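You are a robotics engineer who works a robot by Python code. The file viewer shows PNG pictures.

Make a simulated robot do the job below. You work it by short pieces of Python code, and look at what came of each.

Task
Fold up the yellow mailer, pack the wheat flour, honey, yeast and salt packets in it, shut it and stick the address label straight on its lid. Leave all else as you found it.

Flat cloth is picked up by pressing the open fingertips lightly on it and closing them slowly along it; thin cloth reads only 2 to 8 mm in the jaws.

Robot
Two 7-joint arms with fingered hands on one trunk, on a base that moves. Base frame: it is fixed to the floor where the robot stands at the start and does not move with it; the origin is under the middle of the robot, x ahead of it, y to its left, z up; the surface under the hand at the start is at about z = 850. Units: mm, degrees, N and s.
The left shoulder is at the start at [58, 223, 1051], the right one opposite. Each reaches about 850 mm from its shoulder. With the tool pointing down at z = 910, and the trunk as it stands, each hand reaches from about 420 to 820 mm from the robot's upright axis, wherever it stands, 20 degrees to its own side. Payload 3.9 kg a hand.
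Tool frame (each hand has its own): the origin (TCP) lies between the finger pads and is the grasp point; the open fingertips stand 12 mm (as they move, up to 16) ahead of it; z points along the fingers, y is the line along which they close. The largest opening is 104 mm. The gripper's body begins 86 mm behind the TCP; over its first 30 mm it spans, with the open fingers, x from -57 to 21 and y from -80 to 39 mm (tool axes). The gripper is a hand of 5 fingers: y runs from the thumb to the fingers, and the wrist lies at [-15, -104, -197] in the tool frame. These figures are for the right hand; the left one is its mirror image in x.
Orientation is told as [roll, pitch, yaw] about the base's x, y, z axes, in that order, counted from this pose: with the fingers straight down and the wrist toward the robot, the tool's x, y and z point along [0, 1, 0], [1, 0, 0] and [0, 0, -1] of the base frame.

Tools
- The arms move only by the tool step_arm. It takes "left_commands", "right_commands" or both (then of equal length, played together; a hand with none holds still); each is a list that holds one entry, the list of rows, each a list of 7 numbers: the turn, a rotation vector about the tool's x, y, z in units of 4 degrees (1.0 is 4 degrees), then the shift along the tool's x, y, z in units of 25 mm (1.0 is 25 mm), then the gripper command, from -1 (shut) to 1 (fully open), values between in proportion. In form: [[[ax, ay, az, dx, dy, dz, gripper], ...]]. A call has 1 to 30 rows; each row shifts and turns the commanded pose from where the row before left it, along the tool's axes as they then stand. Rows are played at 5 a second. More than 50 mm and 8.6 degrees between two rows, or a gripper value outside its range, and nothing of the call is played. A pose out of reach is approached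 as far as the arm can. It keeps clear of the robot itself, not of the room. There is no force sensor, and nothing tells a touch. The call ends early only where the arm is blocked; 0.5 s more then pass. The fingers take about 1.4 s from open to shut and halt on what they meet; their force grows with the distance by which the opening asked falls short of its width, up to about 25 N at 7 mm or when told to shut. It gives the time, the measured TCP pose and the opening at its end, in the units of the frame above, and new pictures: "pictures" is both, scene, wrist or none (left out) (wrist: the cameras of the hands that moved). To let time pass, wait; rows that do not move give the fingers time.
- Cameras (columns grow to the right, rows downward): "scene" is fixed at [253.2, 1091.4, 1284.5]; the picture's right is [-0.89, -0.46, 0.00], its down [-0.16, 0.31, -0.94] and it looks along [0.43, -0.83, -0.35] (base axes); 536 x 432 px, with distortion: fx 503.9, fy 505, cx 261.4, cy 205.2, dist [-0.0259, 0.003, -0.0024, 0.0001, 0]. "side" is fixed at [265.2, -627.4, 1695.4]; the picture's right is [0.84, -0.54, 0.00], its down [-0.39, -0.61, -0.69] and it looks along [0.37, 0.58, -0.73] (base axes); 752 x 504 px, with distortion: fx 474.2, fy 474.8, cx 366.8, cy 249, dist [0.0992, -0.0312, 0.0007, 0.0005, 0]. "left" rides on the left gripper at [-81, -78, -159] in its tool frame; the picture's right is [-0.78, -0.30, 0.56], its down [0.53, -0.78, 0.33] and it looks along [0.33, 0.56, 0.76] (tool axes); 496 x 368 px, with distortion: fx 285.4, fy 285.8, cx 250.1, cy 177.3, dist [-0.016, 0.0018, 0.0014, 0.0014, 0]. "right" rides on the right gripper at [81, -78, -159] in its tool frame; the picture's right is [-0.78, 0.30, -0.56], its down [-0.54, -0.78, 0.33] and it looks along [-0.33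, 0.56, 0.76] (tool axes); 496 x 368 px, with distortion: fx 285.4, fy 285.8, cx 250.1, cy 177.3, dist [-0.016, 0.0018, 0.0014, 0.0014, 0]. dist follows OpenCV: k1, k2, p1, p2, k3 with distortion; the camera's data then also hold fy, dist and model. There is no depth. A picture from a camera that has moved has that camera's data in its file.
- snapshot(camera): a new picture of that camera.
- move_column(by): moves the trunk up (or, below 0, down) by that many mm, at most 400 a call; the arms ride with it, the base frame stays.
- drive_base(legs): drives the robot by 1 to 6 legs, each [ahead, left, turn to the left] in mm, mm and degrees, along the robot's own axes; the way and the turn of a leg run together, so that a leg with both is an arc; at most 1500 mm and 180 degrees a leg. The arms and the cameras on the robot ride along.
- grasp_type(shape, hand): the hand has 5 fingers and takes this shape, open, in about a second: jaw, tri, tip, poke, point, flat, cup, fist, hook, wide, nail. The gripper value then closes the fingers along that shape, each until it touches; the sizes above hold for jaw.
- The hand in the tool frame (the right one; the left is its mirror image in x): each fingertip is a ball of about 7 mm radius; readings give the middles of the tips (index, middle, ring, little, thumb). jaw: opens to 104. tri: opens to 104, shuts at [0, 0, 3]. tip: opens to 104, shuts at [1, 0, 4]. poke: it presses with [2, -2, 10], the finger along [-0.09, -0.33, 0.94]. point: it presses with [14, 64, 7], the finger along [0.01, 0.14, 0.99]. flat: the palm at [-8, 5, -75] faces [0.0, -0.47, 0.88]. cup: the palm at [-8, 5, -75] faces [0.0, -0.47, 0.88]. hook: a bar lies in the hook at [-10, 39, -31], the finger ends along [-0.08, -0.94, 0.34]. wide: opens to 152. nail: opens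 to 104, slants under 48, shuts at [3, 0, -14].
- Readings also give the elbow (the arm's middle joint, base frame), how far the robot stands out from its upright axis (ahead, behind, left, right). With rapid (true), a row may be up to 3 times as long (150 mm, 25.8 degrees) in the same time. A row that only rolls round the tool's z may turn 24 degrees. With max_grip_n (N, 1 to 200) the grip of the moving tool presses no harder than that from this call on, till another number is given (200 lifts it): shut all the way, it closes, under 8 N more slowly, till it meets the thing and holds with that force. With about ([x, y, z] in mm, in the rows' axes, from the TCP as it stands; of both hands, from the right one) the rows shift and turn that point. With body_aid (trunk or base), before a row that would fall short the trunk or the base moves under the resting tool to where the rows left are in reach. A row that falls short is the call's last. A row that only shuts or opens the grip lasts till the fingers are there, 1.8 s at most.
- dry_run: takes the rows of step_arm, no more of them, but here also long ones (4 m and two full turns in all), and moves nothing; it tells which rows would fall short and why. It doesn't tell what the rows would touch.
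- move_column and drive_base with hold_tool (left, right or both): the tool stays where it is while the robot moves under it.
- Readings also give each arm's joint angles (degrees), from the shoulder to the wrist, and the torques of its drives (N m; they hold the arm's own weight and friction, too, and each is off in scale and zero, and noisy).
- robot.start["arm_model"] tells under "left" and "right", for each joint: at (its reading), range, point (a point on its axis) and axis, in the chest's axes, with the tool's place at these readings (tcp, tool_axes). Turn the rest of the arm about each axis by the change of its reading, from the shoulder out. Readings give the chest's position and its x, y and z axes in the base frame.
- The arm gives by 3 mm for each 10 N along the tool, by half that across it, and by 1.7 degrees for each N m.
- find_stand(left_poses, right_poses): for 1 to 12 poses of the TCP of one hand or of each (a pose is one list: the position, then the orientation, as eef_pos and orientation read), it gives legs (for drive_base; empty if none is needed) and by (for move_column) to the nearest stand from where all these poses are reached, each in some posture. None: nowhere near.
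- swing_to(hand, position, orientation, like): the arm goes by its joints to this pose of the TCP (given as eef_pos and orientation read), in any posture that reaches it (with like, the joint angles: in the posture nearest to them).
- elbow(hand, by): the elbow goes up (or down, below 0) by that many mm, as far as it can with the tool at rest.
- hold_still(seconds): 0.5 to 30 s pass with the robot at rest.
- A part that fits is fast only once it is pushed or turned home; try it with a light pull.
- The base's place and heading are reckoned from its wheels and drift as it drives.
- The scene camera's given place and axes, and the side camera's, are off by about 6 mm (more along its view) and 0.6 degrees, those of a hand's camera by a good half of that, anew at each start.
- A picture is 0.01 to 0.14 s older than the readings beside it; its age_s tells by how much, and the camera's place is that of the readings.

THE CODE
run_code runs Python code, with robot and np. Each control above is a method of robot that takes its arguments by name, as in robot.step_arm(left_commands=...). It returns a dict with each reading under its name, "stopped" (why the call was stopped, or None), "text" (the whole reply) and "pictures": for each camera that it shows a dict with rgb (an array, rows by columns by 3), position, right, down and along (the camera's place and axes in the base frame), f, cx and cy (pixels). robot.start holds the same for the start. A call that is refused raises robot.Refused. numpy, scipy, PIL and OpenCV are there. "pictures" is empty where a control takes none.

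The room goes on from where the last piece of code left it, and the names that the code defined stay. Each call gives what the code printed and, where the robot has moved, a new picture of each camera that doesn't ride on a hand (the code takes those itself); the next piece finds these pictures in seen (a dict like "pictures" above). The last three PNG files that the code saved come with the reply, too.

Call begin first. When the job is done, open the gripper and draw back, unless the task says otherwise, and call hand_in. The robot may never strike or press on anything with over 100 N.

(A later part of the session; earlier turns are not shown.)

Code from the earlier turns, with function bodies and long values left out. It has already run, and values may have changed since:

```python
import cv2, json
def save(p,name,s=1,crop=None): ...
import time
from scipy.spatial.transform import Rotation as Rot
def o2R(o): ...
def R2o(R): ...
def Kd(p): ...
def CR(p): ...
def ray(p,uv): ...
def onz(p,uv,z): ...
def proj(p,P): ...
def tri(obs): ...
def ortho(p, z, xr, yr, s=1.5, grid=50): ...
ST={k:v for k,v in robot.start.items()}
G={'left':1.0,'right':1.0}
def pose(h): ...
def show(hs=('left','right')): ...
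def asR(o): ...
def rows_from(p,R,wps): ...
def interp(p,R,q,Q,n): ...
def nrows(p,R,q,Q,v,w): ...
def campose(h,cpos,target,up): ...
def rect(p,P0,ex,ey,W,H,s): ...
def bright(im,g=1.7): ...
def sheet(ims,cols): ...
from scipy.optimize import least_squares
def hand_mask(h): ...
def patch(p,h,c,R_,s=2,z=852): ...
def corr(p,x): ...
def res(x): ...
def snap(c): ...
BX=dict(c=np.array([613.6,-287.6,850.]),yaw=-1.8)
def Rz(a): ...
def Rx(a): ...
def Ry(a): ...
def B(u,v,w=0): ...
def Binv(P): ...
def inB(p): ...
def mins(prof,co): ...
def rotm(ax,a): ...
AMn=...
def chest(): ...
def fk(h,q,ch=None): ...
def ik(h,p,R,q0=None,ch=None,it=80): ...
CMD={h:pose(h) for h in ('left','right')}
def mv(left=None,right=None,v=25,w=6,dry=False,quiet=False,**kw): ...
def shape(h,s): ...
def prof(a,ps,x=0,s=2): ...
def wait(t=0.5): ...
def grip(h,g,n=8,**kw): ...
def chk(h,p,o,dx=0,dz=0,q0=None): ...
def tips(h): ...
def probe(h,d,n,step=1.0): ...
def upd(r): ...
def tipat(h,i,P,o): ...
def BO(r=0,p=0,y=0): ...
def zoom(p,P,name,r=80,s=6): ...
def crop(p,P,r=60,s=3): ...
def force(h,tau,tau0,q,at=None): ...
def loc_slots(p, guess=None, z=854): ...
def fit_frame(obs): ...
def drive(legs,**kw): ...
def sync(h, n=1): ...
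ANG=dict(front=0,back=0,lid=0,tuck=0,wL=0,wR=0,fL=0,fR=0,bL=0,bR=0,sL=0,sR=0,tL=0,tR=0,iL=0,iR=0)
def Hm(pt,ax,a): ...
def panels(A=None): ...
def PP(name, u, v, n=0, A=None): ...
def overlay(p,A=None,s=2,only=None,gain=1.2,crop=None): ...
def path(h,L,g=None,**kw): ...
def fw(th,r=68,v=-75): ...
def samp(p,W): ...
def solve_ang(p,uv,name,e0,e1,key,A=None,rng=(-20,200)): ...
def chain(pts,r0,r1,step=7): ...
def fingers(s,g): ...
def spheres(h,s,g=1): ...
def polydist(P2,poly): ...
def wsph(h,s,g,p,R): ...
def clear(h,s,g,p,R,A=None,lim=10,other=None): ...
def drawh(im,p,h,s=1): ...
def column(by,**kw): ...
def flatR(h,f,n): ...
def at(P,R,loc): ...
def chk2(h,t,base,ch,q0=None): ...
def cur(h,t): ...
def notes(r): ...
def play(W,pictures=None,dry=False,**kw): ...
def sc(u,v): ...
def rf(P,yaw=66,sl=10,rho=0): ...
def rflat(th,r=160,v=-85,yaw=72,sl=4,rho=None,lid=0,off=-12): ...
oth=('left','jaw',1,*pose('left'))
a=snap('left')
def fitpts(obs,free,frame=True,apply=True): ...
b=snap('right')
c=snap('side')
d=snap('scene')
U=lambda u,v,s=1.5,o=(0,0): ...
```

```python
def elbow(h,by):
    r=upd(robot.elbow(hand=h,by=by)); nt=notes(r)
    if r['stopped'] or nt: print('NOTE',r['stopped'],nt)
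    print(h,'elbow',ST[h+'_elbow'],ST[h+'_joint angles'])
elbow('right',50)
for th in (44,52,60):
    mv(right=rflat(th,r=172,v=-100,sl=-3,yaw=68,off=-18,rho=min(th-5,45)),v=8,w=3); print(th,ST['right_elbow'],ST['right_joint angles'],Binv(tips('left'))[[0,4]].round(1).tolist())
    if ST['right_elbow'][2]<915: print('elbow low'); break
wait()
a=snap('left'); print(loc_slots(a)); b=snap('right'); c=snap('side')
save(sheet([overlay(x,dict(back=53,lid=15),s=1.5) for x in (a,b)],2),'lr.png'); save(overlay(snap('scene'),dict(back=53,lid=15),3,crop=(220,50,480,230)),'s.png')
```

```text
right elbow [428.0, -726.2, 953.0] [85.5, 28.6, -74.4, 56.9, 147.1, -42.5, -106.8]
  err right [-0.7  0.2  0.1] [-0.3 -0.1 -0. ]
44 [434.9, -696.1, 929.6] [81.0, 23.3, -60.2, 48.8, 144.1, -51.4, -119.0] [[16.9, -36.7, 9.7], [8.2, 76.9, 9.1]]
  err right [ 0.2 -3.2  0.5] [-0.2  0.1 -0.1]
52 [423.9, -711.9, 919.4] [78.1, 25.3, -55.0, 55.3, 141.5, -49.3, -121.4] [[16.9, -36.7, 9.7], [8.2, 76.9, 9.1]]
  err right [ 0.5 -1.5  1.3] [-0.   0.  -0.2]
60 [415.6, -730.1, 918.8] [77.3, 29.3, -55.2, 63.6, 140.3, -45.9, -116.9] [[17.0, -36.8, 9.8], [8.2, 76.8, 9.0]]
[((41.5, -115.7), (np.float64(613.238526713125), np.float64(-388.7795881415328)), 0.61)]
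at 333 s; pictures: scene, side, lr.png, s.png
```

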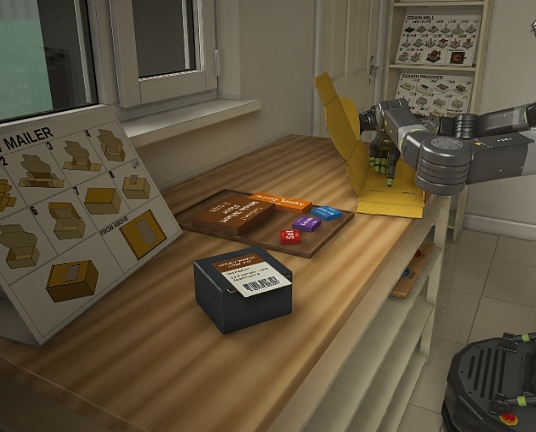

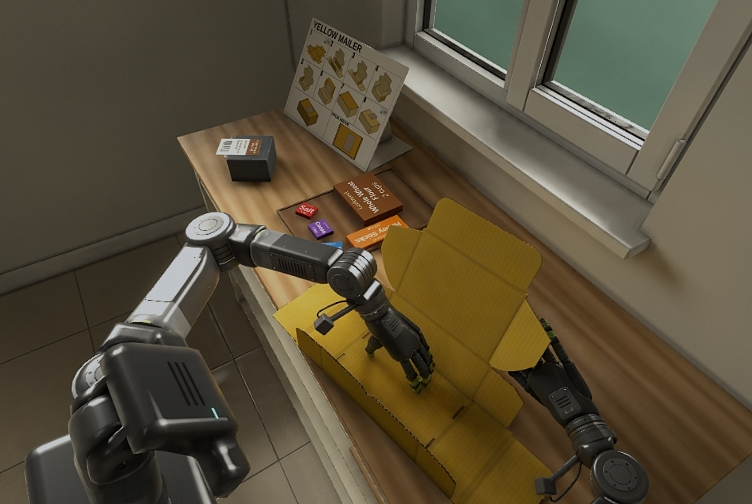

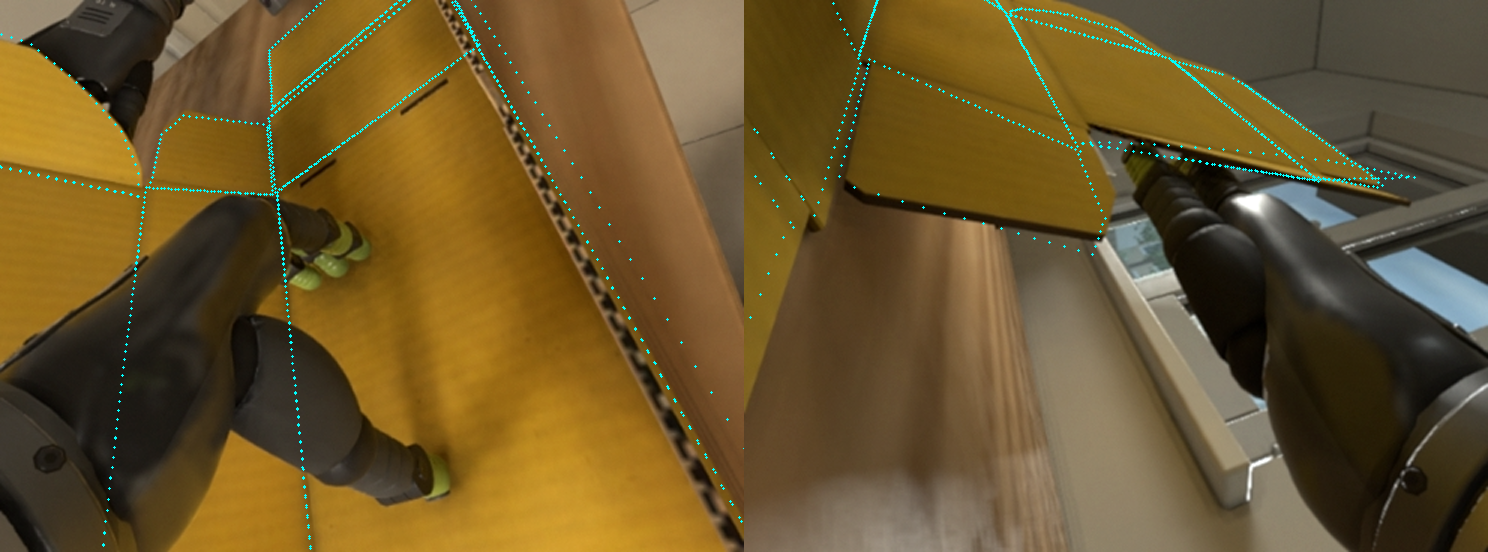

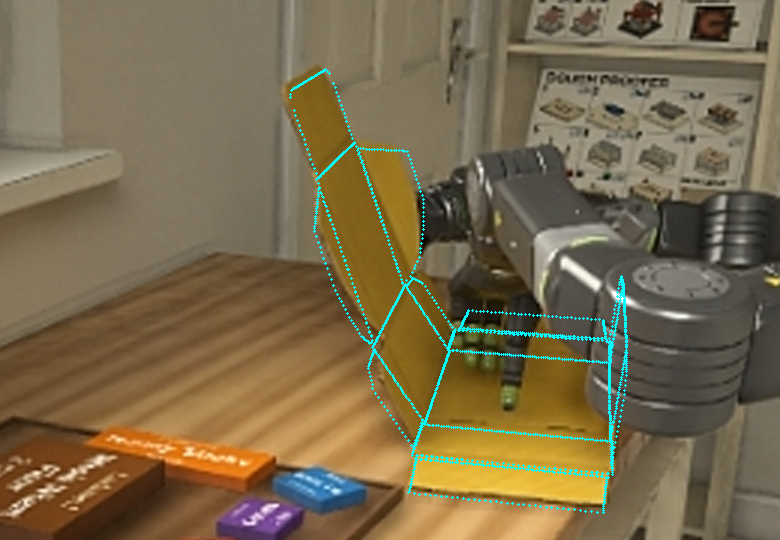

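```python
for th,l in [(70,17),(76,17),(80,17)]: print(th,l,[c for c in clear('left','jaw',1,*pose('left'),dict(back=th,lid=l),lim=20) if c[1] not in('base','table')])
for th in (68,76,83):
    mv(right=rflat(th,r=172,v=-100,sl=-3,yaw=68,off=-18,rho=45),v=8,w=3); print(th,ST['right_elbow'],ST['right_joint angles'],Binv(tips('left'))[[0,4]].round(1).tolist())
    if ST['right_elbow'][2]<905: print('elbow low'); break
wait(2)
i1=[overlay(snap('scene'),dict(back=76,lid=15),3,crop=(260,30,480,230))]
path('right',[rflat(th,r=172,v=-100,sl=-3,yaw=68,off=-18,rho=45) for th in np.arange(80,43,-3)]); wait(); print(ST['right_elbow'])
i1+=[overlay(snap('scene'),dict(back=42,lid=0,wR=10),3,crop=(260,30,480,230))]
save(sheet(i1,2),'s.png')
a=snap('left'); b=snap('right');save(sheet([overlay(x,dict(back=42,lid=0,wR=10),s=1.5) for x in (a,b)],2),'lr.png')
```

```text
70 17 [(14.4, 'back', 'little')]
76 17 [(11.7, 'back', 'little')]
80 17 [(8.8, 'wL', 'wrist'), (9.7, 'back', 'little'), (11.8, 'lid', 'wrist'), (16.8, 'tuck', 'wrist'), (17.0, 'lid', 'palm'), (19.0, 'lid', 'little')]
  err right [-0.6 -0.3  0.1] [-0.1  0.  -0.2]
68 [403.0, -753.0, 917.6] [76.5, 33.3, -55.3, 71.3, 139.2, -42.9, -113.0] [[16.9, -36.7, 10.1], [8.3, 76.6, 9.0]]
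  err right [ 0.1 -1.2  0.6] [-0.1  0.1 -0. ]
76 [393.2, -769.7, 917.7] [75.6, 37.2, -55.2, 78.5, 138.3, -40.3, -109.4] [[17.1, -36.9, 9.4], [8.1, 77.7, 8.3]]
  err right [ 1.  -2.2  1.9] [ 0.   0.2 -0.3]
83 [379.0, -785.0, 921.4] [74.7, 40.5, -55.0, 84.4, 137.4, -38.0, -106.5] [[16.7, -37.1, 9.5], [9.4, 77.2, 7.9]]
[434.3, -681.2, 912.3]
at 346 s; pictures: scene, side, s.png, lr.png
```

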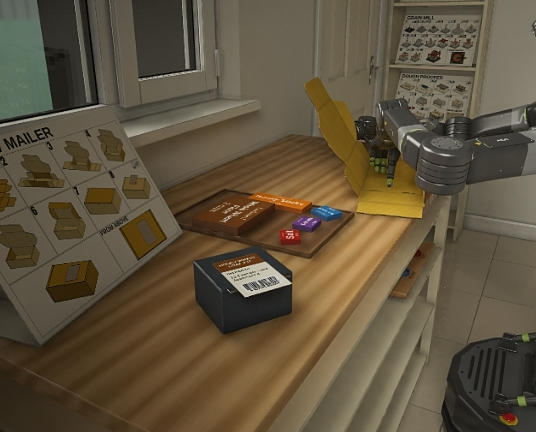

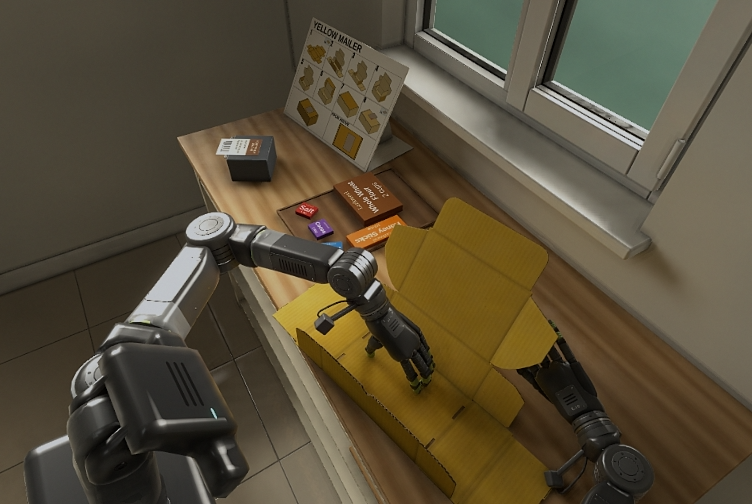

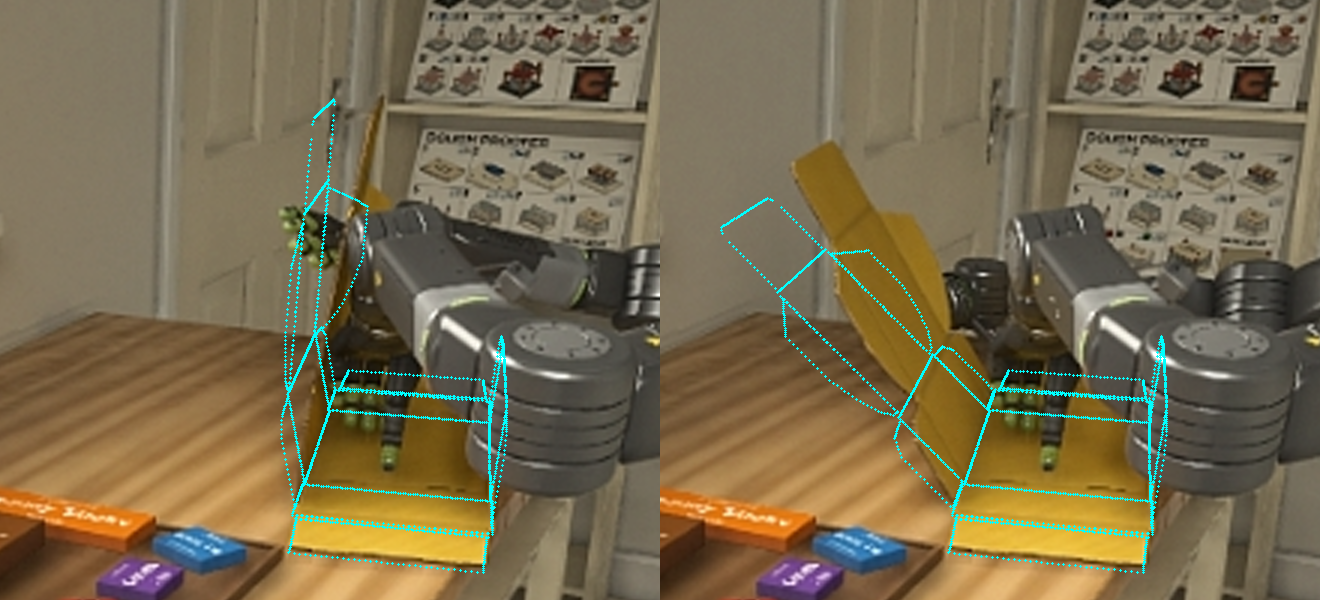

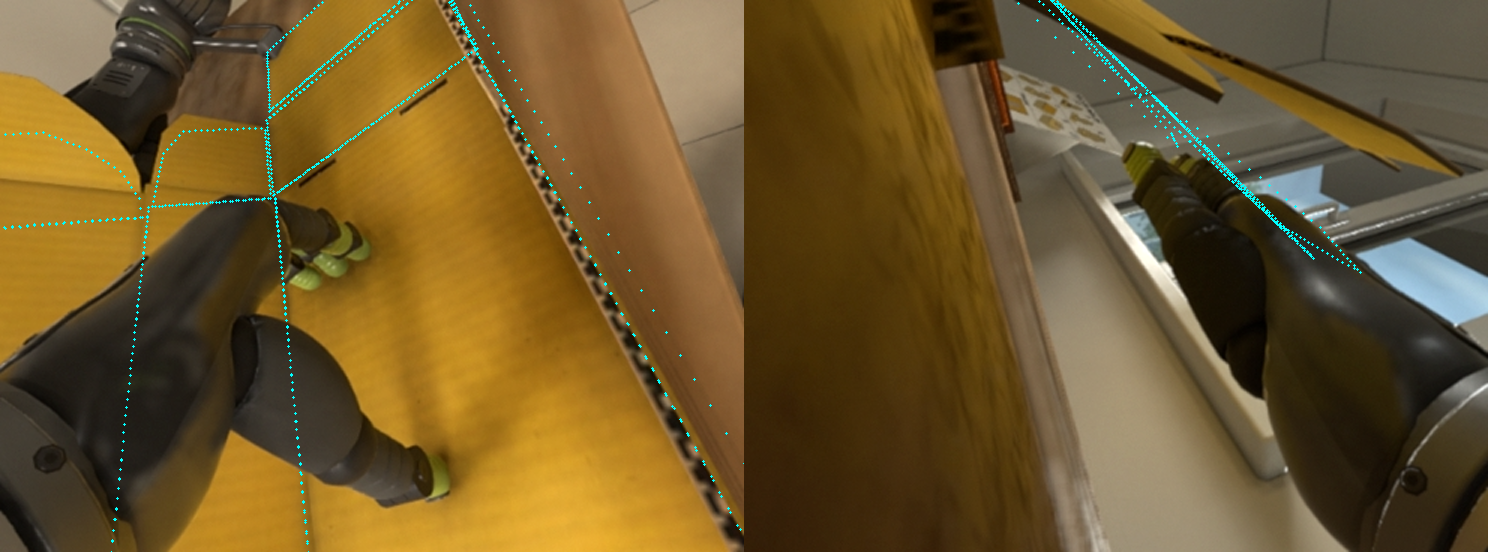

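```python
p,R=CMD['right']
mv(right=(p+Rz(11)@[0,-15,22],R),v=8); mv(right=(p+Rz(11)@[-10,-130,40],R),v=12); print(ST['right_elbow'])
mv(right=([600,-580,1060],[10,0,35])); print(ST['right_elbow'])
mv(left=(CMD['left'][0]+[0,0,15],),v=6); mv(left=(B(-10,45,120),)); mv(left=(B(-20,170,170),BO(-10,0,-45),0.55))
shape('right','poke'); wait(1)
a=snap('left'); b=snap('right'); c=snap('side'); d=snap('scene')
ob=loc_slots(a)+loc_slots(b); print(ob)
ANG.update(back=56,lid=3,wR=20)
save(sheet([overlay(x,s=1.5) for x in (a,b)],2),'lr.png'); save(overlay(c,s=2,crop=(250,180,680,504)),'s.png');save(overlay(d,s=3,crop=(260,30,480,230)),'d.png')
```

```text
err right [ 0.6 -4.6  0.1] [-0.1  0.2 -0.1]
  err right [ 0.6 -1.8  0.9] [0.  0.1 0. ]
[445.3, -693.4, 970.1]
  err right [-0.1 -3.  -0.3] [ 0.1 -0.2 -0.1]
[327.5, -842.2, 1105.5]
  err left [-1.7 -0.3 -0.4] [ 0.3 -0.1 -0.4]
  err left [-1.1 -1.1 -1.3] [ 0.2 -0.2 -0.4]
  err left [-2.   0.6 -1.1] [ 0.1 -0.1 -0.5]
[((41.5, -115.7), (np.float64(614.238526713125), np.float64(-393.11292147486614)), 0.66), ((41.5, 115.7), (np.float64(568.7891194524814), np.float64(-164.68883493000854)), 0.62), ((-41.5, -115.7), (np.float64(533.1175276499306), np.float64(-409.72297968273176)), 0.6), ((41.5, -115.7), (np.float64(614.9051933797917), np.float64(-393.7795881415328)), 0.63), ((41.5, 115.7), (np.float64(569.7891194524814), np.float64(-165.68883493000854)), 0.61)]
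at 363 s; pictures: scene, side, lr.png, s.png, d.png
```

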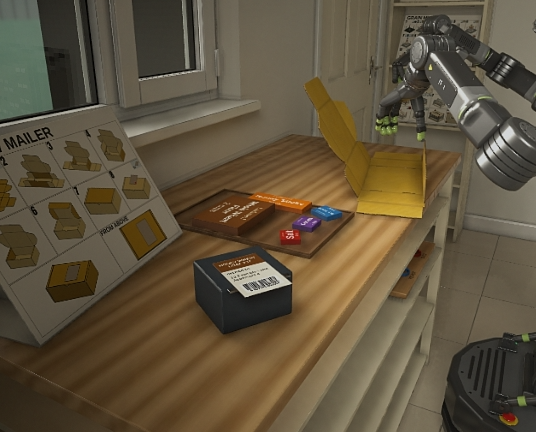

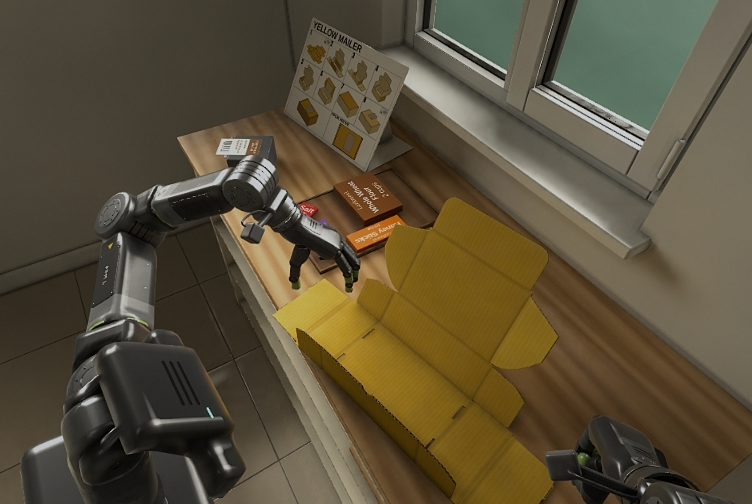

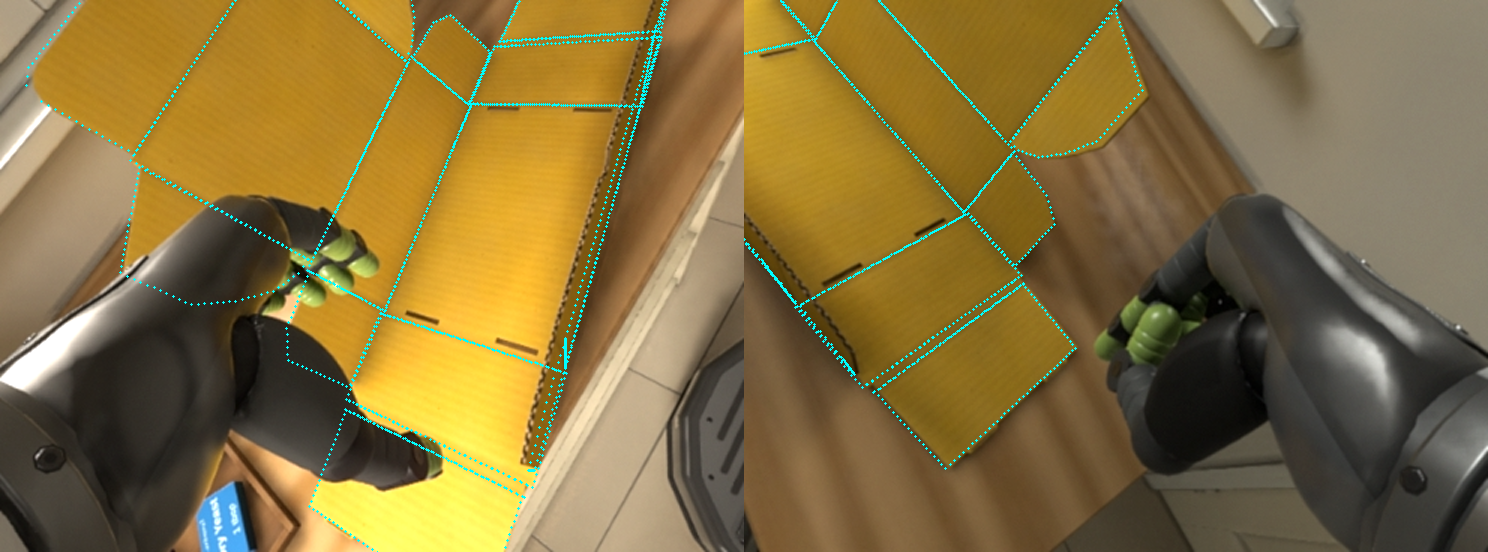

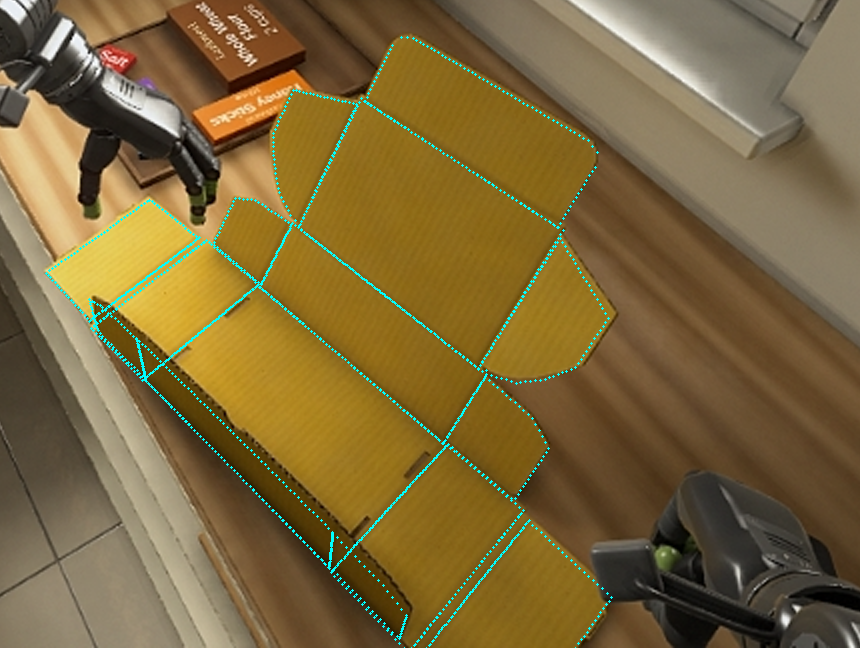

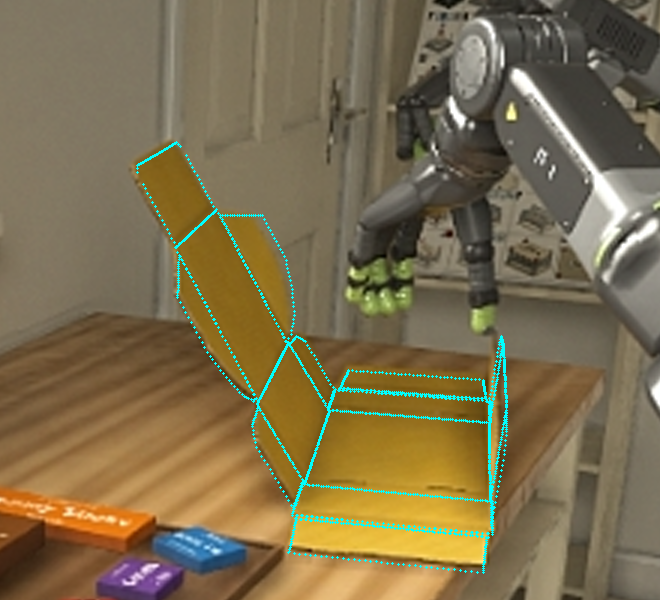

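```python
def loc_slots(p,z=854):
    out=[]; q=inB(p)
    for su in (-41.5,41.5):
        for sv in (-115.7,115.7):
            im=rect(q,[su+35,sv+25,z-BX['c'][2]],[0,-1,0],[-1,0,0],50,70,3)[:,:,1].astype(np.float32)
            T=np.ones((150,45),np.float32); T[27:123,17:28]=0; T=cv2.GaussianBlur(T,(0,0),2)
            res=cv2.matchTemplate(im,T,cv2.TM_CCOEFF_NORMED); _,mx,_,l=cv2.minMaxLoc(res)
            if mx>0.8: out.append(((su,sv),tuple(B(su+35-(l[1]+74.5)/3,sv+25-(l[0]+22)/3)[:2].round(1).tolist()),round(mx,2)))
    return out
ob=loc_slots(a)+loc_slots(b); fit_frame(ob); ANG.update(front=89,wR=15,fL=3,fR=3)
_SC={}
def sph_c(h,s,g):
    k=(h,s,round(g,2))
    if k not in _SC: _SC[k]=spheres(h,s,g)
    return _SC[k]
def armsph(pts):
    return np.array(chain([pts[1],pts[3]],55,55,45)+chain([pts[3],pts[5]],52,42,35))
def other_sph(h):
    S,N=wsph(h,ST[h+'_shape'],G[h],*CMD[h]); return np.vstack([S[::2],armsph(fk(h,ST[h+'_joint angles'])[2])])
OBST=[(np.array([565,22,840.]),np.array([940,295,905.])),(np.array([990,-380,990.]),np.array([1200,900,1035.])),(np.array([1065,-1500,0.]),np.array([1300,1500,2500.])),(np.array([422,-690,0.]),np.array([1070,780,851.5]))]
def dists(S,PN,oth=None):
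    Pb=Binv(S[:,:3]); D={}
    for k,(T,poly) in PN.items():
        L=(Pb-T[:3,3])@T[:3,:3]; D[k]=np.hypot(polydist(L[:,:2],poly),L[:,2]-1.3)-1.5-S[:,3]
    for i,(lo,hi) in enumerate(OBST):
        d=np.maximum(lo-S[:,:3],S[:,:3]-hi); D['obst%d'%i]=np.linalg.norm(np.maximum(d,0),axis=1)+np.minimum(d.max(1),0)-S[:,3]
    if oth is not None: D['other']=(np.linalg.norm(S[:,None,:3]-oth[None,:,:3],axis=2)-oth[None,:,3]).min(1)-S[:,3]-12
    return D
def plan(h,s,g,TG,q0=None,oth=None,marg=12,R_pref=None,wpref=0.03,wsm=0.15,side=None,verbose=True,free_r=16):
    # TG: list of dict(loc,P,A[,R,w]); spheres within free_r of loc may touch
    S0_,N=sph_c(h,s,g); q=np.array(ST[h+'_joint angles'] if q0 is None else q0,float); rg=AMn[h]['rng']; out=[]; Rprev=None; ch=chest()
    for t in TG:
        PN=panels(t.get('A')); loc=np.array(t['loc'],float); dl=np.linalg.norm(S0_[:,:3]-loc,axis=1); mg=np.r_[np.clip((dl-free_r)*0.4,-3,marg)]; Rp=t.get('R',R_pref); qs=q.copy()
        def parts(q):
            p,R,pts,_=fk(h,q,ch); p=t['P']-R@loc
            A_=armsph_fixed(pts); S=np.vstack([np.c_[p+S0_[:,:3]@R.T,S0_[:,3]],A_]); return p,R,pts,S
        def f(q):
            p,R,pts,S=parts(q); D=dists(S,PN,oth); m=np.r_[mg,np.full(len(S)-len(mg),25)]
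            r=[(fk(h,q,ch)[0]-p)*2]+[[np.sqrt((np.maximum(m-d,0)**2).sum()+1e-6)] for d in D.values()]
            r.append(np.maximum(0,22-np.minimum(q-rg[:,0],rg[:,1]-q))*0.6); r.append((q-qs)*0.02)
            if Rp is not None: r.append(Rot.from_matrix(R@Rp.T).as_rotvec(degrees=True)*t.get('w',wpref))
            if Rprev is not None: r.append(Rot.from_matrix(R@Rprev.T).as_rotvec(degrees=True)*wsm)
            return np.concatenate(r)
        if Rprev is None and Rp is not None: q=ik(h,t['P']-Rp@loc,Rp,q0=q)[0]; qs=q.copy()
        q=least_squares(f,np.clip(q,rg[:,0]+.5,rg[:,1]-.5),bounds=(rg[:,0],rg[:,1]),max_nfev=25,x_scale=10,diff_step=1e-4).x
        p,R,pts,S=parts(q); Rprev=R; out.append((p,R)); D=dists(S,PN,oth); NN=np.r_[N,['arm']*(len(S)-len(N))]; far=np.r_[dl>free_r+6,np.ones(len(S)-len(N),bool)]
        w=sorted((round(float(d[far].min()),0),k,str(NN[far][d[far].argmin()])) for k,d in D.items())[:3]
        if verbose: print(t.get('n',''),p.round(),(R2o(Rz(-BX['yaw'])@R)).round(),'e%.0f'%np.linalg.norm(fk(h,q,ch)[0]-p),'q',q.round().astype(int),'elbz%.0f'%pts[3][2],w)
    return out
def armsph_fixed(pts):
    return np.vstack([np.c_[pts[1]+(pts[3]-pts[1])*np.linspace(.4,1,4)[:,None],np.full(4,55)],np.c_[pts[3]+(pts[5]-pts[3])*np.linspace(.12,.9,7)[:,None],np.linspace(50,42,7)]])
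hold=(B(7,248,5),BO(0,0,-45)); qh=ik('left',*hold); print(qh[:4]); oth=np.vstack([wsph('left','jaw',0.55,*hold)[0][::2],armsph(qh[4])])
print(clear('left','jaw',0.55,*hold,dict(back=138,lid=22),lim=30))
def TGb(th):
    l=np.interp(th,[56,88,135],[3,22,22]); A=dict(back=th,lid=l); return dict(n=th,loc=(2,0,3),P=PP('lid',79+215,-70,-8.7,A),A=A)
t0_=time.time(); PL=plan('right','poke',1,[TGb(th) for th in (54,65,80,95,110,122,135)],oth=oth,R_pref=BO(30,-20,60)); print(time.time()-t0_)
```

```text
fit [ 551.2 -287.2] 11.17 res [[0.6, 1.0], [0.1, -0.3], [-1.0, 0.9], [-0.0, -1.2], [0.2, -0.9], [0.1, 0.4]]
(array([ 79.83826227,  87.52489716, -64.07779733, 123.25848203,
        90.51228932, -57.45863293,   2.28483884]), np.float64(8.556067554929069e-14), np.float64(1.1280130156015713e-14), np.float64(20.741517966928228))
[(-8.4, 'iL', 'middle'), (-8.2, 'tL', 'index'), (-7.2, 'iL', 'thumb'), (-6.2, 'table', 'middle'), (-6.0, 'iL', 'index'), (-5.4, 'table', 'index'), (-5.0, 'iL', 'ring'), (-4.4, 'table', 'thumb'), (-3.4, 'sL', 'index'), (-2.2, 'table', 'ring'), (0.6, 'tL', 'middle'), (6.0, 'bL', 'index'), (8.6, 'sL', 'middle'), (12.1, 'tL', 'ring'), (12.4, 'iL', 'little'), (15.2, 'table', 'little'), (16.2, 'bL', 'middle'), (20.0, 'sL', 'ring'), (30.0, 'tL', 'little')]
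54 [ 769. -319. 1025.] [69.  7. 15.] e2 q [102   0 -44  14 109 -75  11] elbz1051 [(-8.0, 'lid', 'thumb'), (-7.0, 'tuck', 'thumb'), (0.0, 'wR', 'thumb')]
65 [ 724. -328. 1053.] [42.  7. 23.] e1 q [112   3 -64  26 110 -82  10] elbz1101 [(-8.0, 'tuck', 'thumb'), (-1.0, 'lid', 'thumb'), (14.0, 'wR', 'ring')]
80 [ 650. -342. 1066.] [72. 36. 33.] e0 q [111   7 -81  28 143 -97  35] elbz1095 [(9.0, 'tuck', 'thumb'), (10.0, 'lid', 'thumb'), (17.0, 'wR', 'thumb')]
95 [ 586. -355. 1056.] [70. 34. 35.] e0 q [109  24 -79  62 142 -84  43] elbz1077 [(16.0, 'lid', 'ring'), (16.0, 'wR', 'ring'), (18.0, 'tuck', 'thumb')]
110 [ 536. -365. 1034.] [68. 32. 35.] e0 q [107  32 -79  80 140 -77  45] elbz1064 [(12.0, 'lid', 'ring'), (12.0, 'wR', 'little'), (23.0, 'tuck', 'thumb')]
122 [ 502. -371. 1007.] [60. 28. 35.] e0 q [106  36 -80  91 136 -73  43] elbz1060 [(12.0, 'lid', 'ring'), (12.0, 'wR', 'little'), (27.0, 'tuck', 'thumb')]
135 [ 471. -377.  971.] [51. 23. 35.] e0 q [105  40 -80 103 127 -68  41] elbz1054 [(12.0, 'lid', 'ring'), (13.0, 'wR', 'little'), (30.0, 'front', 'ring')]
10.491890668869019
at 363 s; pictures: none, as the robot has not moved
```

```python
def lidpt(r,v,A,off=-8.7):
    return PP('tuck' if r>236 else 'lid',79+r,v,off,A)
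def TGb(th):
    l=np.interp(th,[56,88,135],[3,24,20]); A=dict(back=th,lid=l,tuck=np.interp(th,[56,88,135],[0,5,0])); r=np.interp(th,[56,90,135],[268,262,195]); v=np.interp(th,[56,90,135],[-88,-86,-70])
    return dict(n=th,loc=(2,0,3),P=lidpt(r,v,A),A=A)
for Rp in (BO(0,-55,80),BO(50,0,50)):
    PL=plan('right','poke',1,[TGb(th) for th in (54,65,80,95,110,122,135)],oth=oth,R_pref=Rp,marg=10)
```

```text
54 [ 799. -329. 1074.] [-47. -12. 103.] e0 q [ 104    1  -36   31   93  -75 -101] elbz1068 [(7.0, 'tuck', 'thumb'), (23.0, 'lid', 'thumb'), (29.0, 'wR', 'thumb')]
65 [ 737. -341. 1106.] [-55.  -6. 115.] e0 q [  97    8  -30   56   93  -82 -100] elbz1027 [(5.0, 'tuck', 'thumb'), (27.0, 'lid', 'thumb'), (33.0, 'wR', 'thumb')]
80 [ 637. -360. 1117.] [-83.  15. 133.] e0 q [  79   12  -17   89   95  -87 -123] elbz931 [(4.0, 'tuck', 'thumb'), (23.0, 'lid', 'thumb'), (25.0, 'obst3', 'arm')]
95 [ 561. -373. 1091.] [-104.   30.  132.] e0 q [  69   31  -27  109  114  -65 -150] elbz896 [(3.0, 'tuck', 'thumb'), (10.0, 'lid', 'thumb'), (16.0, 'wR', 'thumb')]
110 [ 521. -375. 1048.] [-101.   69.  130.] e0 q [  75   38  -34  126   91  -74 -153] elbz930 [(-2.0, 'tuck', 'thumb'), (2.0, 'lid', 'index'), (9.0, 'wR', 'thumb')]
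122 [ 499. -375. 1009.] [-121.   63.  116.] e0 q [  59   44  -33  132   92  -59 -164] elbz883 [(-7.0, 'lid', 'thumb'), (-6.0, 'wR', 'thumb'), (2.0, 'tuck', 'thumb')]
135 [ 485. -372.  966.] [-160.   75.   71.] e1 q [  61   51  -49  143   60  -49 -154] elbz903 [(-7.0, 'lid', 'thumb'), (-0.0, 'wR', 'thumb'), (8.0, 'tuck', 'ring')]
54 [ 800. -331. 1070.] [ 62.  20. -10.] e0 q [110   9 -71  35 109 -62  54] elbz1087 [(4.0, 'tuck', 'index'), (23.0, 'wR', 'little'), (26.0, 'lid', 'ring')]
65 [ 738. -342. 1100.] [96. 17. 21.] e0 q [ 96  10 -46  34 128 -73  38] elbz1018 [(6.0, 'tuck', 'thumb'), (18.0, 'wR', 'little'), (19.0, 'lid', 'ring')]
80 [ 641. -361. 1113.] [92. 14. 29.] e0 q [ 88  23 -45  65 130 -71  47] elbz979 [(9.0, 'tuck', 'thumb'), (10.0, 'wR', 'little'), (13.0, 'lid', 'ring')]
95 [ 566. -373. 1089.] [83. 11. 34.] e0 q [ 84  29 -45  82 129 -73  45] elbz963 [(10.0, 'wR', 'little'), (12.0, 'lid', 'ring'), (12.0, 'tuck', 'thumb')]
110 [ 527. -375. 1046.] [75. 10. 37.] e0 q [ 81  33 -46  91 127 -73  41] elbz947 [(10.0, 'lid', 'ring'), (10.0, 'wR', 'little'), (13.0, 'tuck', 'thumb')]
122 [ 505. -375. 1008.] [68.  8. 39.] e0 q [ 78  35 -47  96 123 -73  37] elbz938 [(10.0, 'lid', 'little'), (10.0, 'wR', 'little'), (18.0, 'tuck', 'thumb')]
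135 [ 491. -373.  966.] [58.  7. 39.] e0 q [ 77  36 -50 102 116 -72  33] elbz933 [(10.0, 'lid', 'little'), (10.0, 'wR', 'little'), (32.0, 'tuck', 'thumb')]
at 363 s; pictures: none, as the robot has not moved
```

```python
from scipy.spatial.transform import Slerp
def dense(TGf,keys,Rs,ths):
    o=np.argsort(keys); sl=Slerp(np.array(keys,float)[o],Rot.from_matrix(np.array(Rs)[o])); out=[]
    for th in ths:
        t=TGf(th); R=sl(np.clip(th,min(keys),max(keys))).as_matrix(); out.append((t['P']-R@np.array(t['loc'],float),R))
    return out
def sweep(h,L,A=None,s=None,g=None,oth=None,v=15,w=5,start=True,n=4,skip=()):
    s=s or ST[h+'_shape']; g=G[h] if g is None else g; S0_,N=sph_c(h,s,g); PN=panels(A); best={}; prev=CMD[h] if start else L[0]; q=np.array(ST[h+'_joint angles'],float)
    if oth is None: oth=other_sph('left' if h=='right' else 'right')
    for j,t in enumerate(L):
        for p,R in interp(*prev,t[0],t[1],nrows(*prev,t[0],t[1],v,w)):
            D=dists(np.c_[p+S0_[:,:3]@R.T,S0_[:,3]],PN,oth)
            for k,d in D.items():
                if k not in skip and d.min()<best.get(k,(99,))[0]: best[k]=(round(float(d.min()),1),k,str(N[d.argmin()]),j)
        prev=t[:2]
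    r=sorted(best.values())[:n]; print('sweep',h,r); return r[0][0] if r else 99
keys=[135,122,110,95,80,65,52]
PL=plan('right','poke',1,[TGb(th) for th in keys],q0=[77,36,-50,102,116,-72,33],oth=oth,R_pref=BO(75,10,25),marg=10,wpref=0.1); RS=[x[1] for x in PL]
hold=(B(7,248,4),BO(0,0,-45))
sweep('left',[(hold[0]+[0,0,50],hold[1])]); 
st=dense(TGb,keys,RS,[50])[0]; pre=(st[0]+Rz(11)@[0,-75,0],st[1]); pre0=(st[0]+Rz(11)@[-60,-150,0],st[1])
sweep('right',[pre0,pre,st],oth=oth)
mv(left=(hold[0]+[0,0,50],hold[1],0.55)); mv(left=(hold[0]+[0,0,15],),v=10); mv(left=hold,v=4); wait(); print(Binv(tips('left')).round(1))
mv(right=pre0); show(['right'])
mv(right=pre); mv(right=st,v=10); wait(); show(['right']); print(Binv(tips('right')[0]))
save(sheet([overlay(snap(h),s=1.5) for h in ('left','right')],2),'lr.png')
```

```text
135 [ 491. -374.  967.] [56.  7. 26.] e0 q [ 67  34 -36 112  98 -75  50] elbz891 [(10.0, 'lid', 'ring'), (10.0, 'wR', 'little'), (26.0, 'tuck', 'thumb')]
122 [ 504. -376. 1009.] [62.  8. 26.] e0 q [ 70  33 -34 108 103 -76  53] elbz903 [(11.0, 'lid', 'ring'), (11.0, 'wR', 'ring'), (13.0, 'tuck', 'thumb')]
110 [ 526. -376. 1047.] [66.  8. 25.] e0 q [ 75  30 -33 101 106 -77  55] elbz921 [(10.0, 'tuck', 'thumb'), (12.0, 'wR', 'little'), (13.0, 'lid', 'ring')]
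95 [ 566. -373. 1090.] [69. 10. 28.] e0 q [ 83  24 -33  86 109 -83  52] elbz956 [(9.0, 'tuck', 'thumb'), (17.0, 'wR', 'ring'), (18.0, 'lid', 'ring')]
80 [ 641. -361. 1114.] [76. 12. 34.] e0 q [ 94  12 -33  51 112 -92  37] elbz1011 [(9.0, 'tuck', 'thumb'), (25.0, 'lid', 'ring'), (27.0, 'wR', 'ring')]
65 [ 739. -342. 1100.] [92.  6. 23.] e0 q [ 96   4 -29  24 116 -80  22] elbz1023 [(6.0, 'tuck', 'thumb'), (25.0, 'lid', 'ring'), (26.0, 'wR', 'ring')]
52 [ 808. -329. 1063.] [87.  6.  5.] e0 q [ 95   3 -33  24 109 -62  22] elbz1014 [(6.0, 'tuck', 'thumb'), (18.0, 'wR', 'palm'), (25.0, 'lid', 'thumb')]
sweep left [(40.0, 'iL', 'middle', 0), (40.8, 'tL', 'index', 0), (41.1, 'sL', 'index', 0), (42.8, 'obst3', 'middle', 0)]
sweep right [(9.8, 'tuck', 'thumb', 2), (22.4, 'lid', 'thumb', 2), (26.1, 'wR', 'thumb', 2)]
  err left [-0.2  2.4 -1. ] [ 0.2  0.3 -0.2]
  err left [-0.6  0.  -0.1] [ 0.2  0.3 -0.2]
  err left [ 0.3 -0.3  7.8] [ 0.2 -0.4 -0.2]
[[ 36.3 209.7   8.2]
 [ 47.8 222.7   8.5]
 [ 60.  233.8  12.8]
 [ 71.6 243.4  29. ]
 [-25.7 281.4   8.8]]
  err right [ 1.3 -1.4  1.5] [-0.  -0.2  0.3]
right [785.9, -488.1, 1058.6] [86.7, 5.5, 16.6] w 0.0 J [95.7, 26.2, -57.6, 35.5, 140.2, -67.3, 18.6] elb [440.9, -713.9, 1007.3]
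t 370.8 stopped None
DRY: right hand would fall short: row 3, 4 (row 3: joint 4 at its end (1 is at the shoulder); short by 7.0 mm and 0.0 degrees; the last pose is in reach with the trunk moved by -50.0 mm; with body_aid the robot looks for a place from which the rows are in reach)
right fingertips at the last pose, as now bent (base frame): [[828.0, -401.0, 1060.0], [838.0, -451.0, 1052.0], [836.0, -461.0, 1037.0], [836.0, -468.0, 1025.0], [838.0, -443.0, 1066.0]]
Traceback (most recent call last):
  File "code52", line 26, in <module>
    mv(right=pre); mv(right=st,v=10); wait(); show(['right']); print(Binv(tips('right')[0]))
    ~~^^^^^^^^^^^
  File "code14", line 28, in mv
    r=play(W,dry=dry,**kw)
  File "code39", line 17, in play
    if not FORCE[0]: raise RuntimeError('not in reach')
                     ^^^^^^^^^^^^^^^^^^^^^^^^^^^^^^^^^^
RuntimeError: not in reach
at 371 s; pictures: scene, side
```

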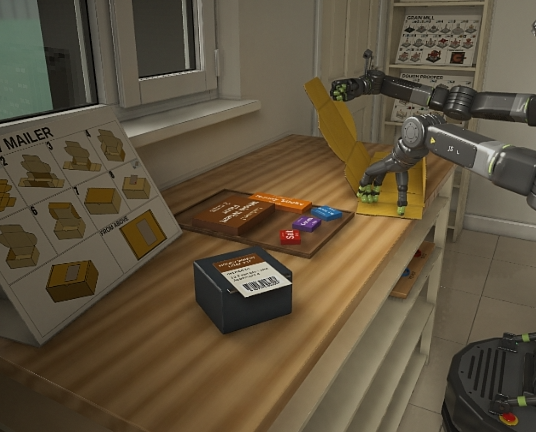

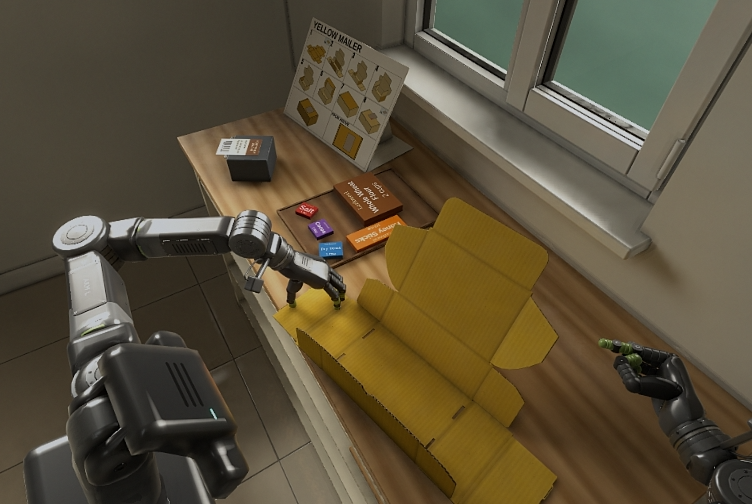

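```python
RS[-1]=BO(87,6,-6); RS[-2]=BO(90,6,15)
st=dense(TGb,keys,RS,[53])[0]; pre=(st[0]+Rz(11)@[-3,-60,0],st[1])
sweep('right',[pre,st])
mv(right=pre); mv(right=st,v=10); wait(); show(['right']); print(Binv(tips('right')[0]))
i1=[overlay(snap('right'),s=1.5)]
path('right',dense(TGb,keys,RS,np.arange(55,100.1,2.5))); wait(); show()
A=TGb(100)['A']; i1+=[overlay(snap('right'),A,s=1.5)]
save(sheet(i1,2),'lr.png'); save(overlay(snap('side'),A,s=2,crop=(200,130,630,504)),'s.png');save(overlay(snap('scene'),A,s=3,crop=(280,30,500,230)),'d.png')
```

```text
sweep right [(-0.2, 'tuck', 'thumb', 1), (4.0, 'wR', 'palm', 1), (18.8, 'lid', 'thumb', 1)]
  err right [-2.  -1.2  1. ] [-0.  -0.1 -0.1]
  err right [ 0.1 -2.1  0.7] [-0.1 -0.4 -0.1]
right [803.1, -332.0, 1066.8] [87.1, 5.7, 6.7] w 0.0 J [95.6, 18.6, -65.4, 52.4, 129.3, -35.9, 37.3] elb [454.0, -670.3, 1004.5]
t 374.6 stopped None
[238.56250749 -89.63035089 218.36879957]
left [510.8, -41.9, 862.7] [0.4, -0.5, -34.0] w 76.0 J [95.4, 88.3, -76.8, 123.8, 92.0, -58.4, 2.2] elb [175.1, 188.6, 1028.5]
right [551.4, -376.5, 1076.6] [68.2, 9.5, 38.2] w 0.0 J [99.3, 39.9, -63.6, 91.3, 131.9, -62.7, 42.2] elb [403.1, -781.8, 1027.8]
t 379.5 stopped None
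at 379 s; pictures: scene, side, lr.png, s.png, d.png
```

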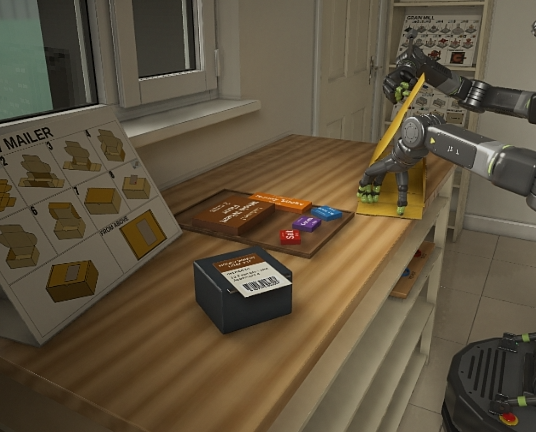

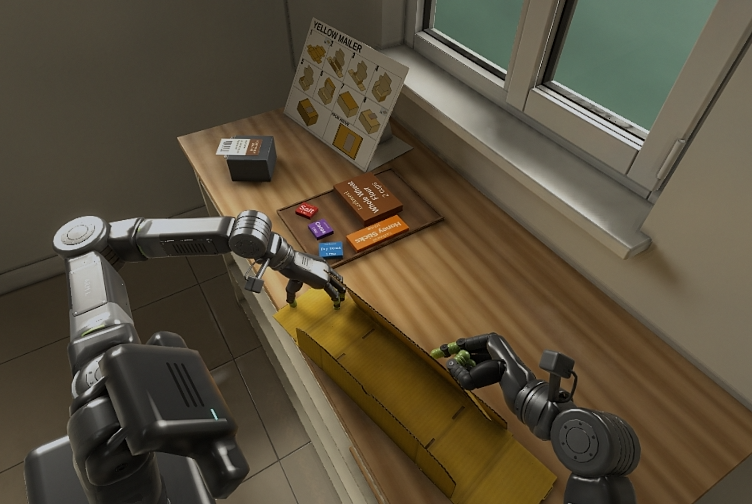

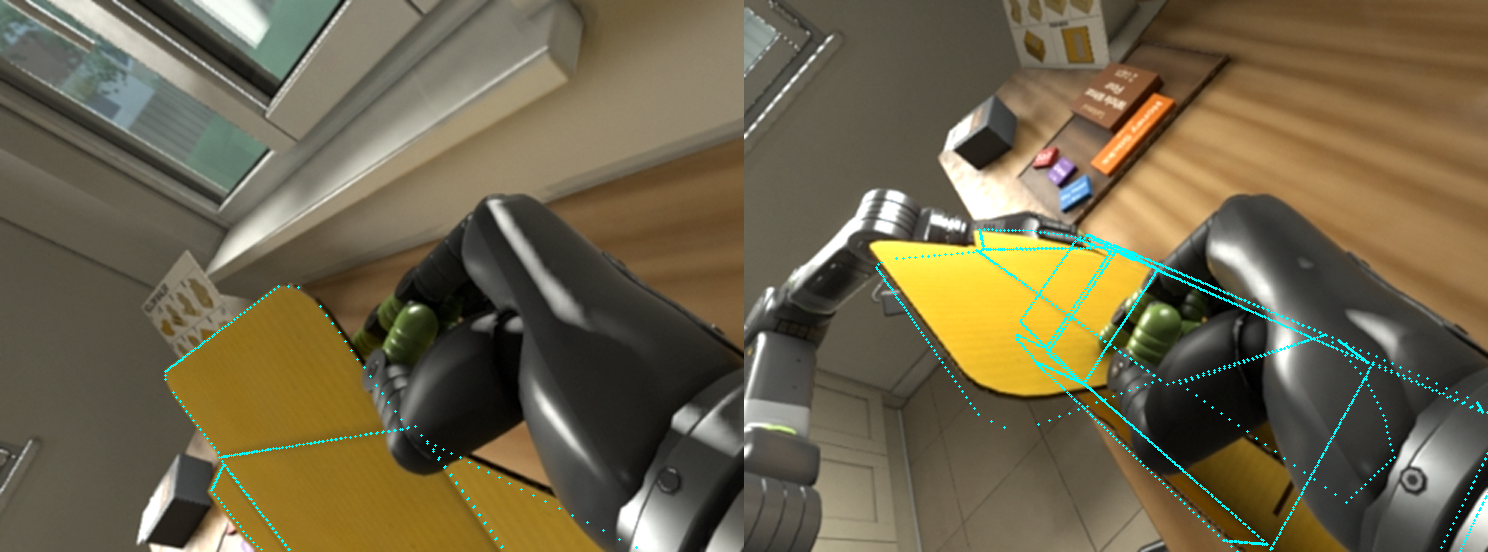

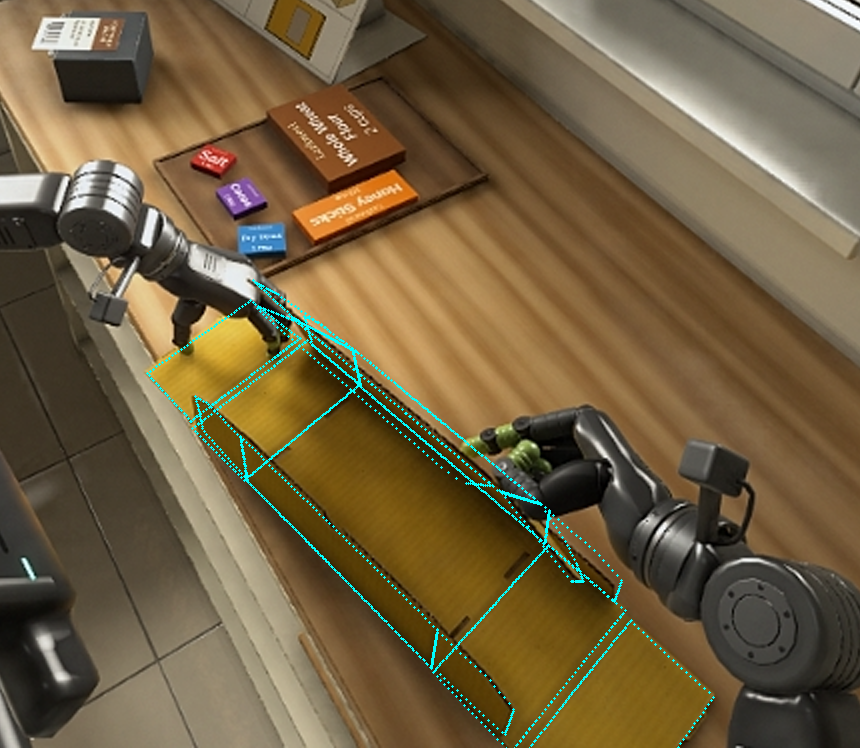

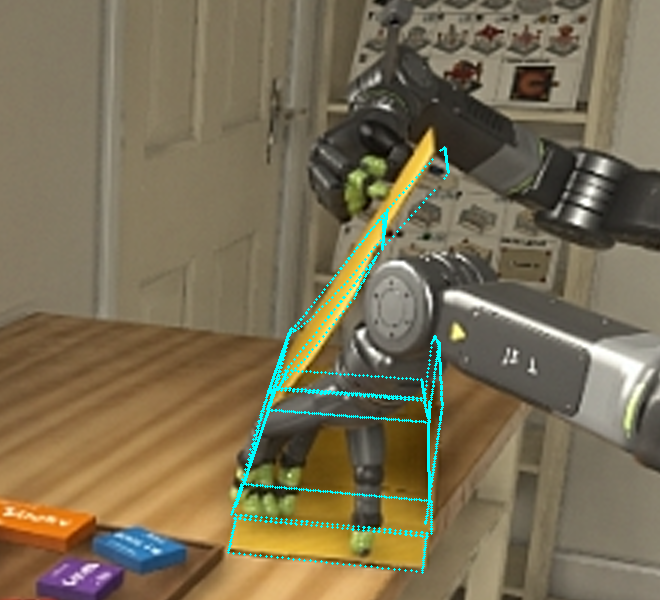

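```python
path('right',dense(TGb,keys,RS,np.arange(102,128.1,2))); wait(1.5); print(ST['right_elbow'])
A=dict(back=132,lid=12); i1=[overlay(snap('scene'),A,s=3,crop=(280,30,500,230))]; save(overlay(snap('side'),A,s=2,crop=(200,130,630,504)),'s.png')
path('right',dense(TGb,keys,RS,np.arange(125,64,-3))); wait(1)
A=dict(back=88,lid=3); i1+=[overlay(snap('scene'),A,s=3,crop=(280,30,500,230))]; save(sheet(i1,2),'d.png')
save(sheet([overlay(snap(h),A,s=1.5) for h in ('left','right')],2),'lr.png')
```

```text
[370.0, -816.8, 1001.1]
at 390 s; pictures: scene, side, s.png, d.png, lr.png
```

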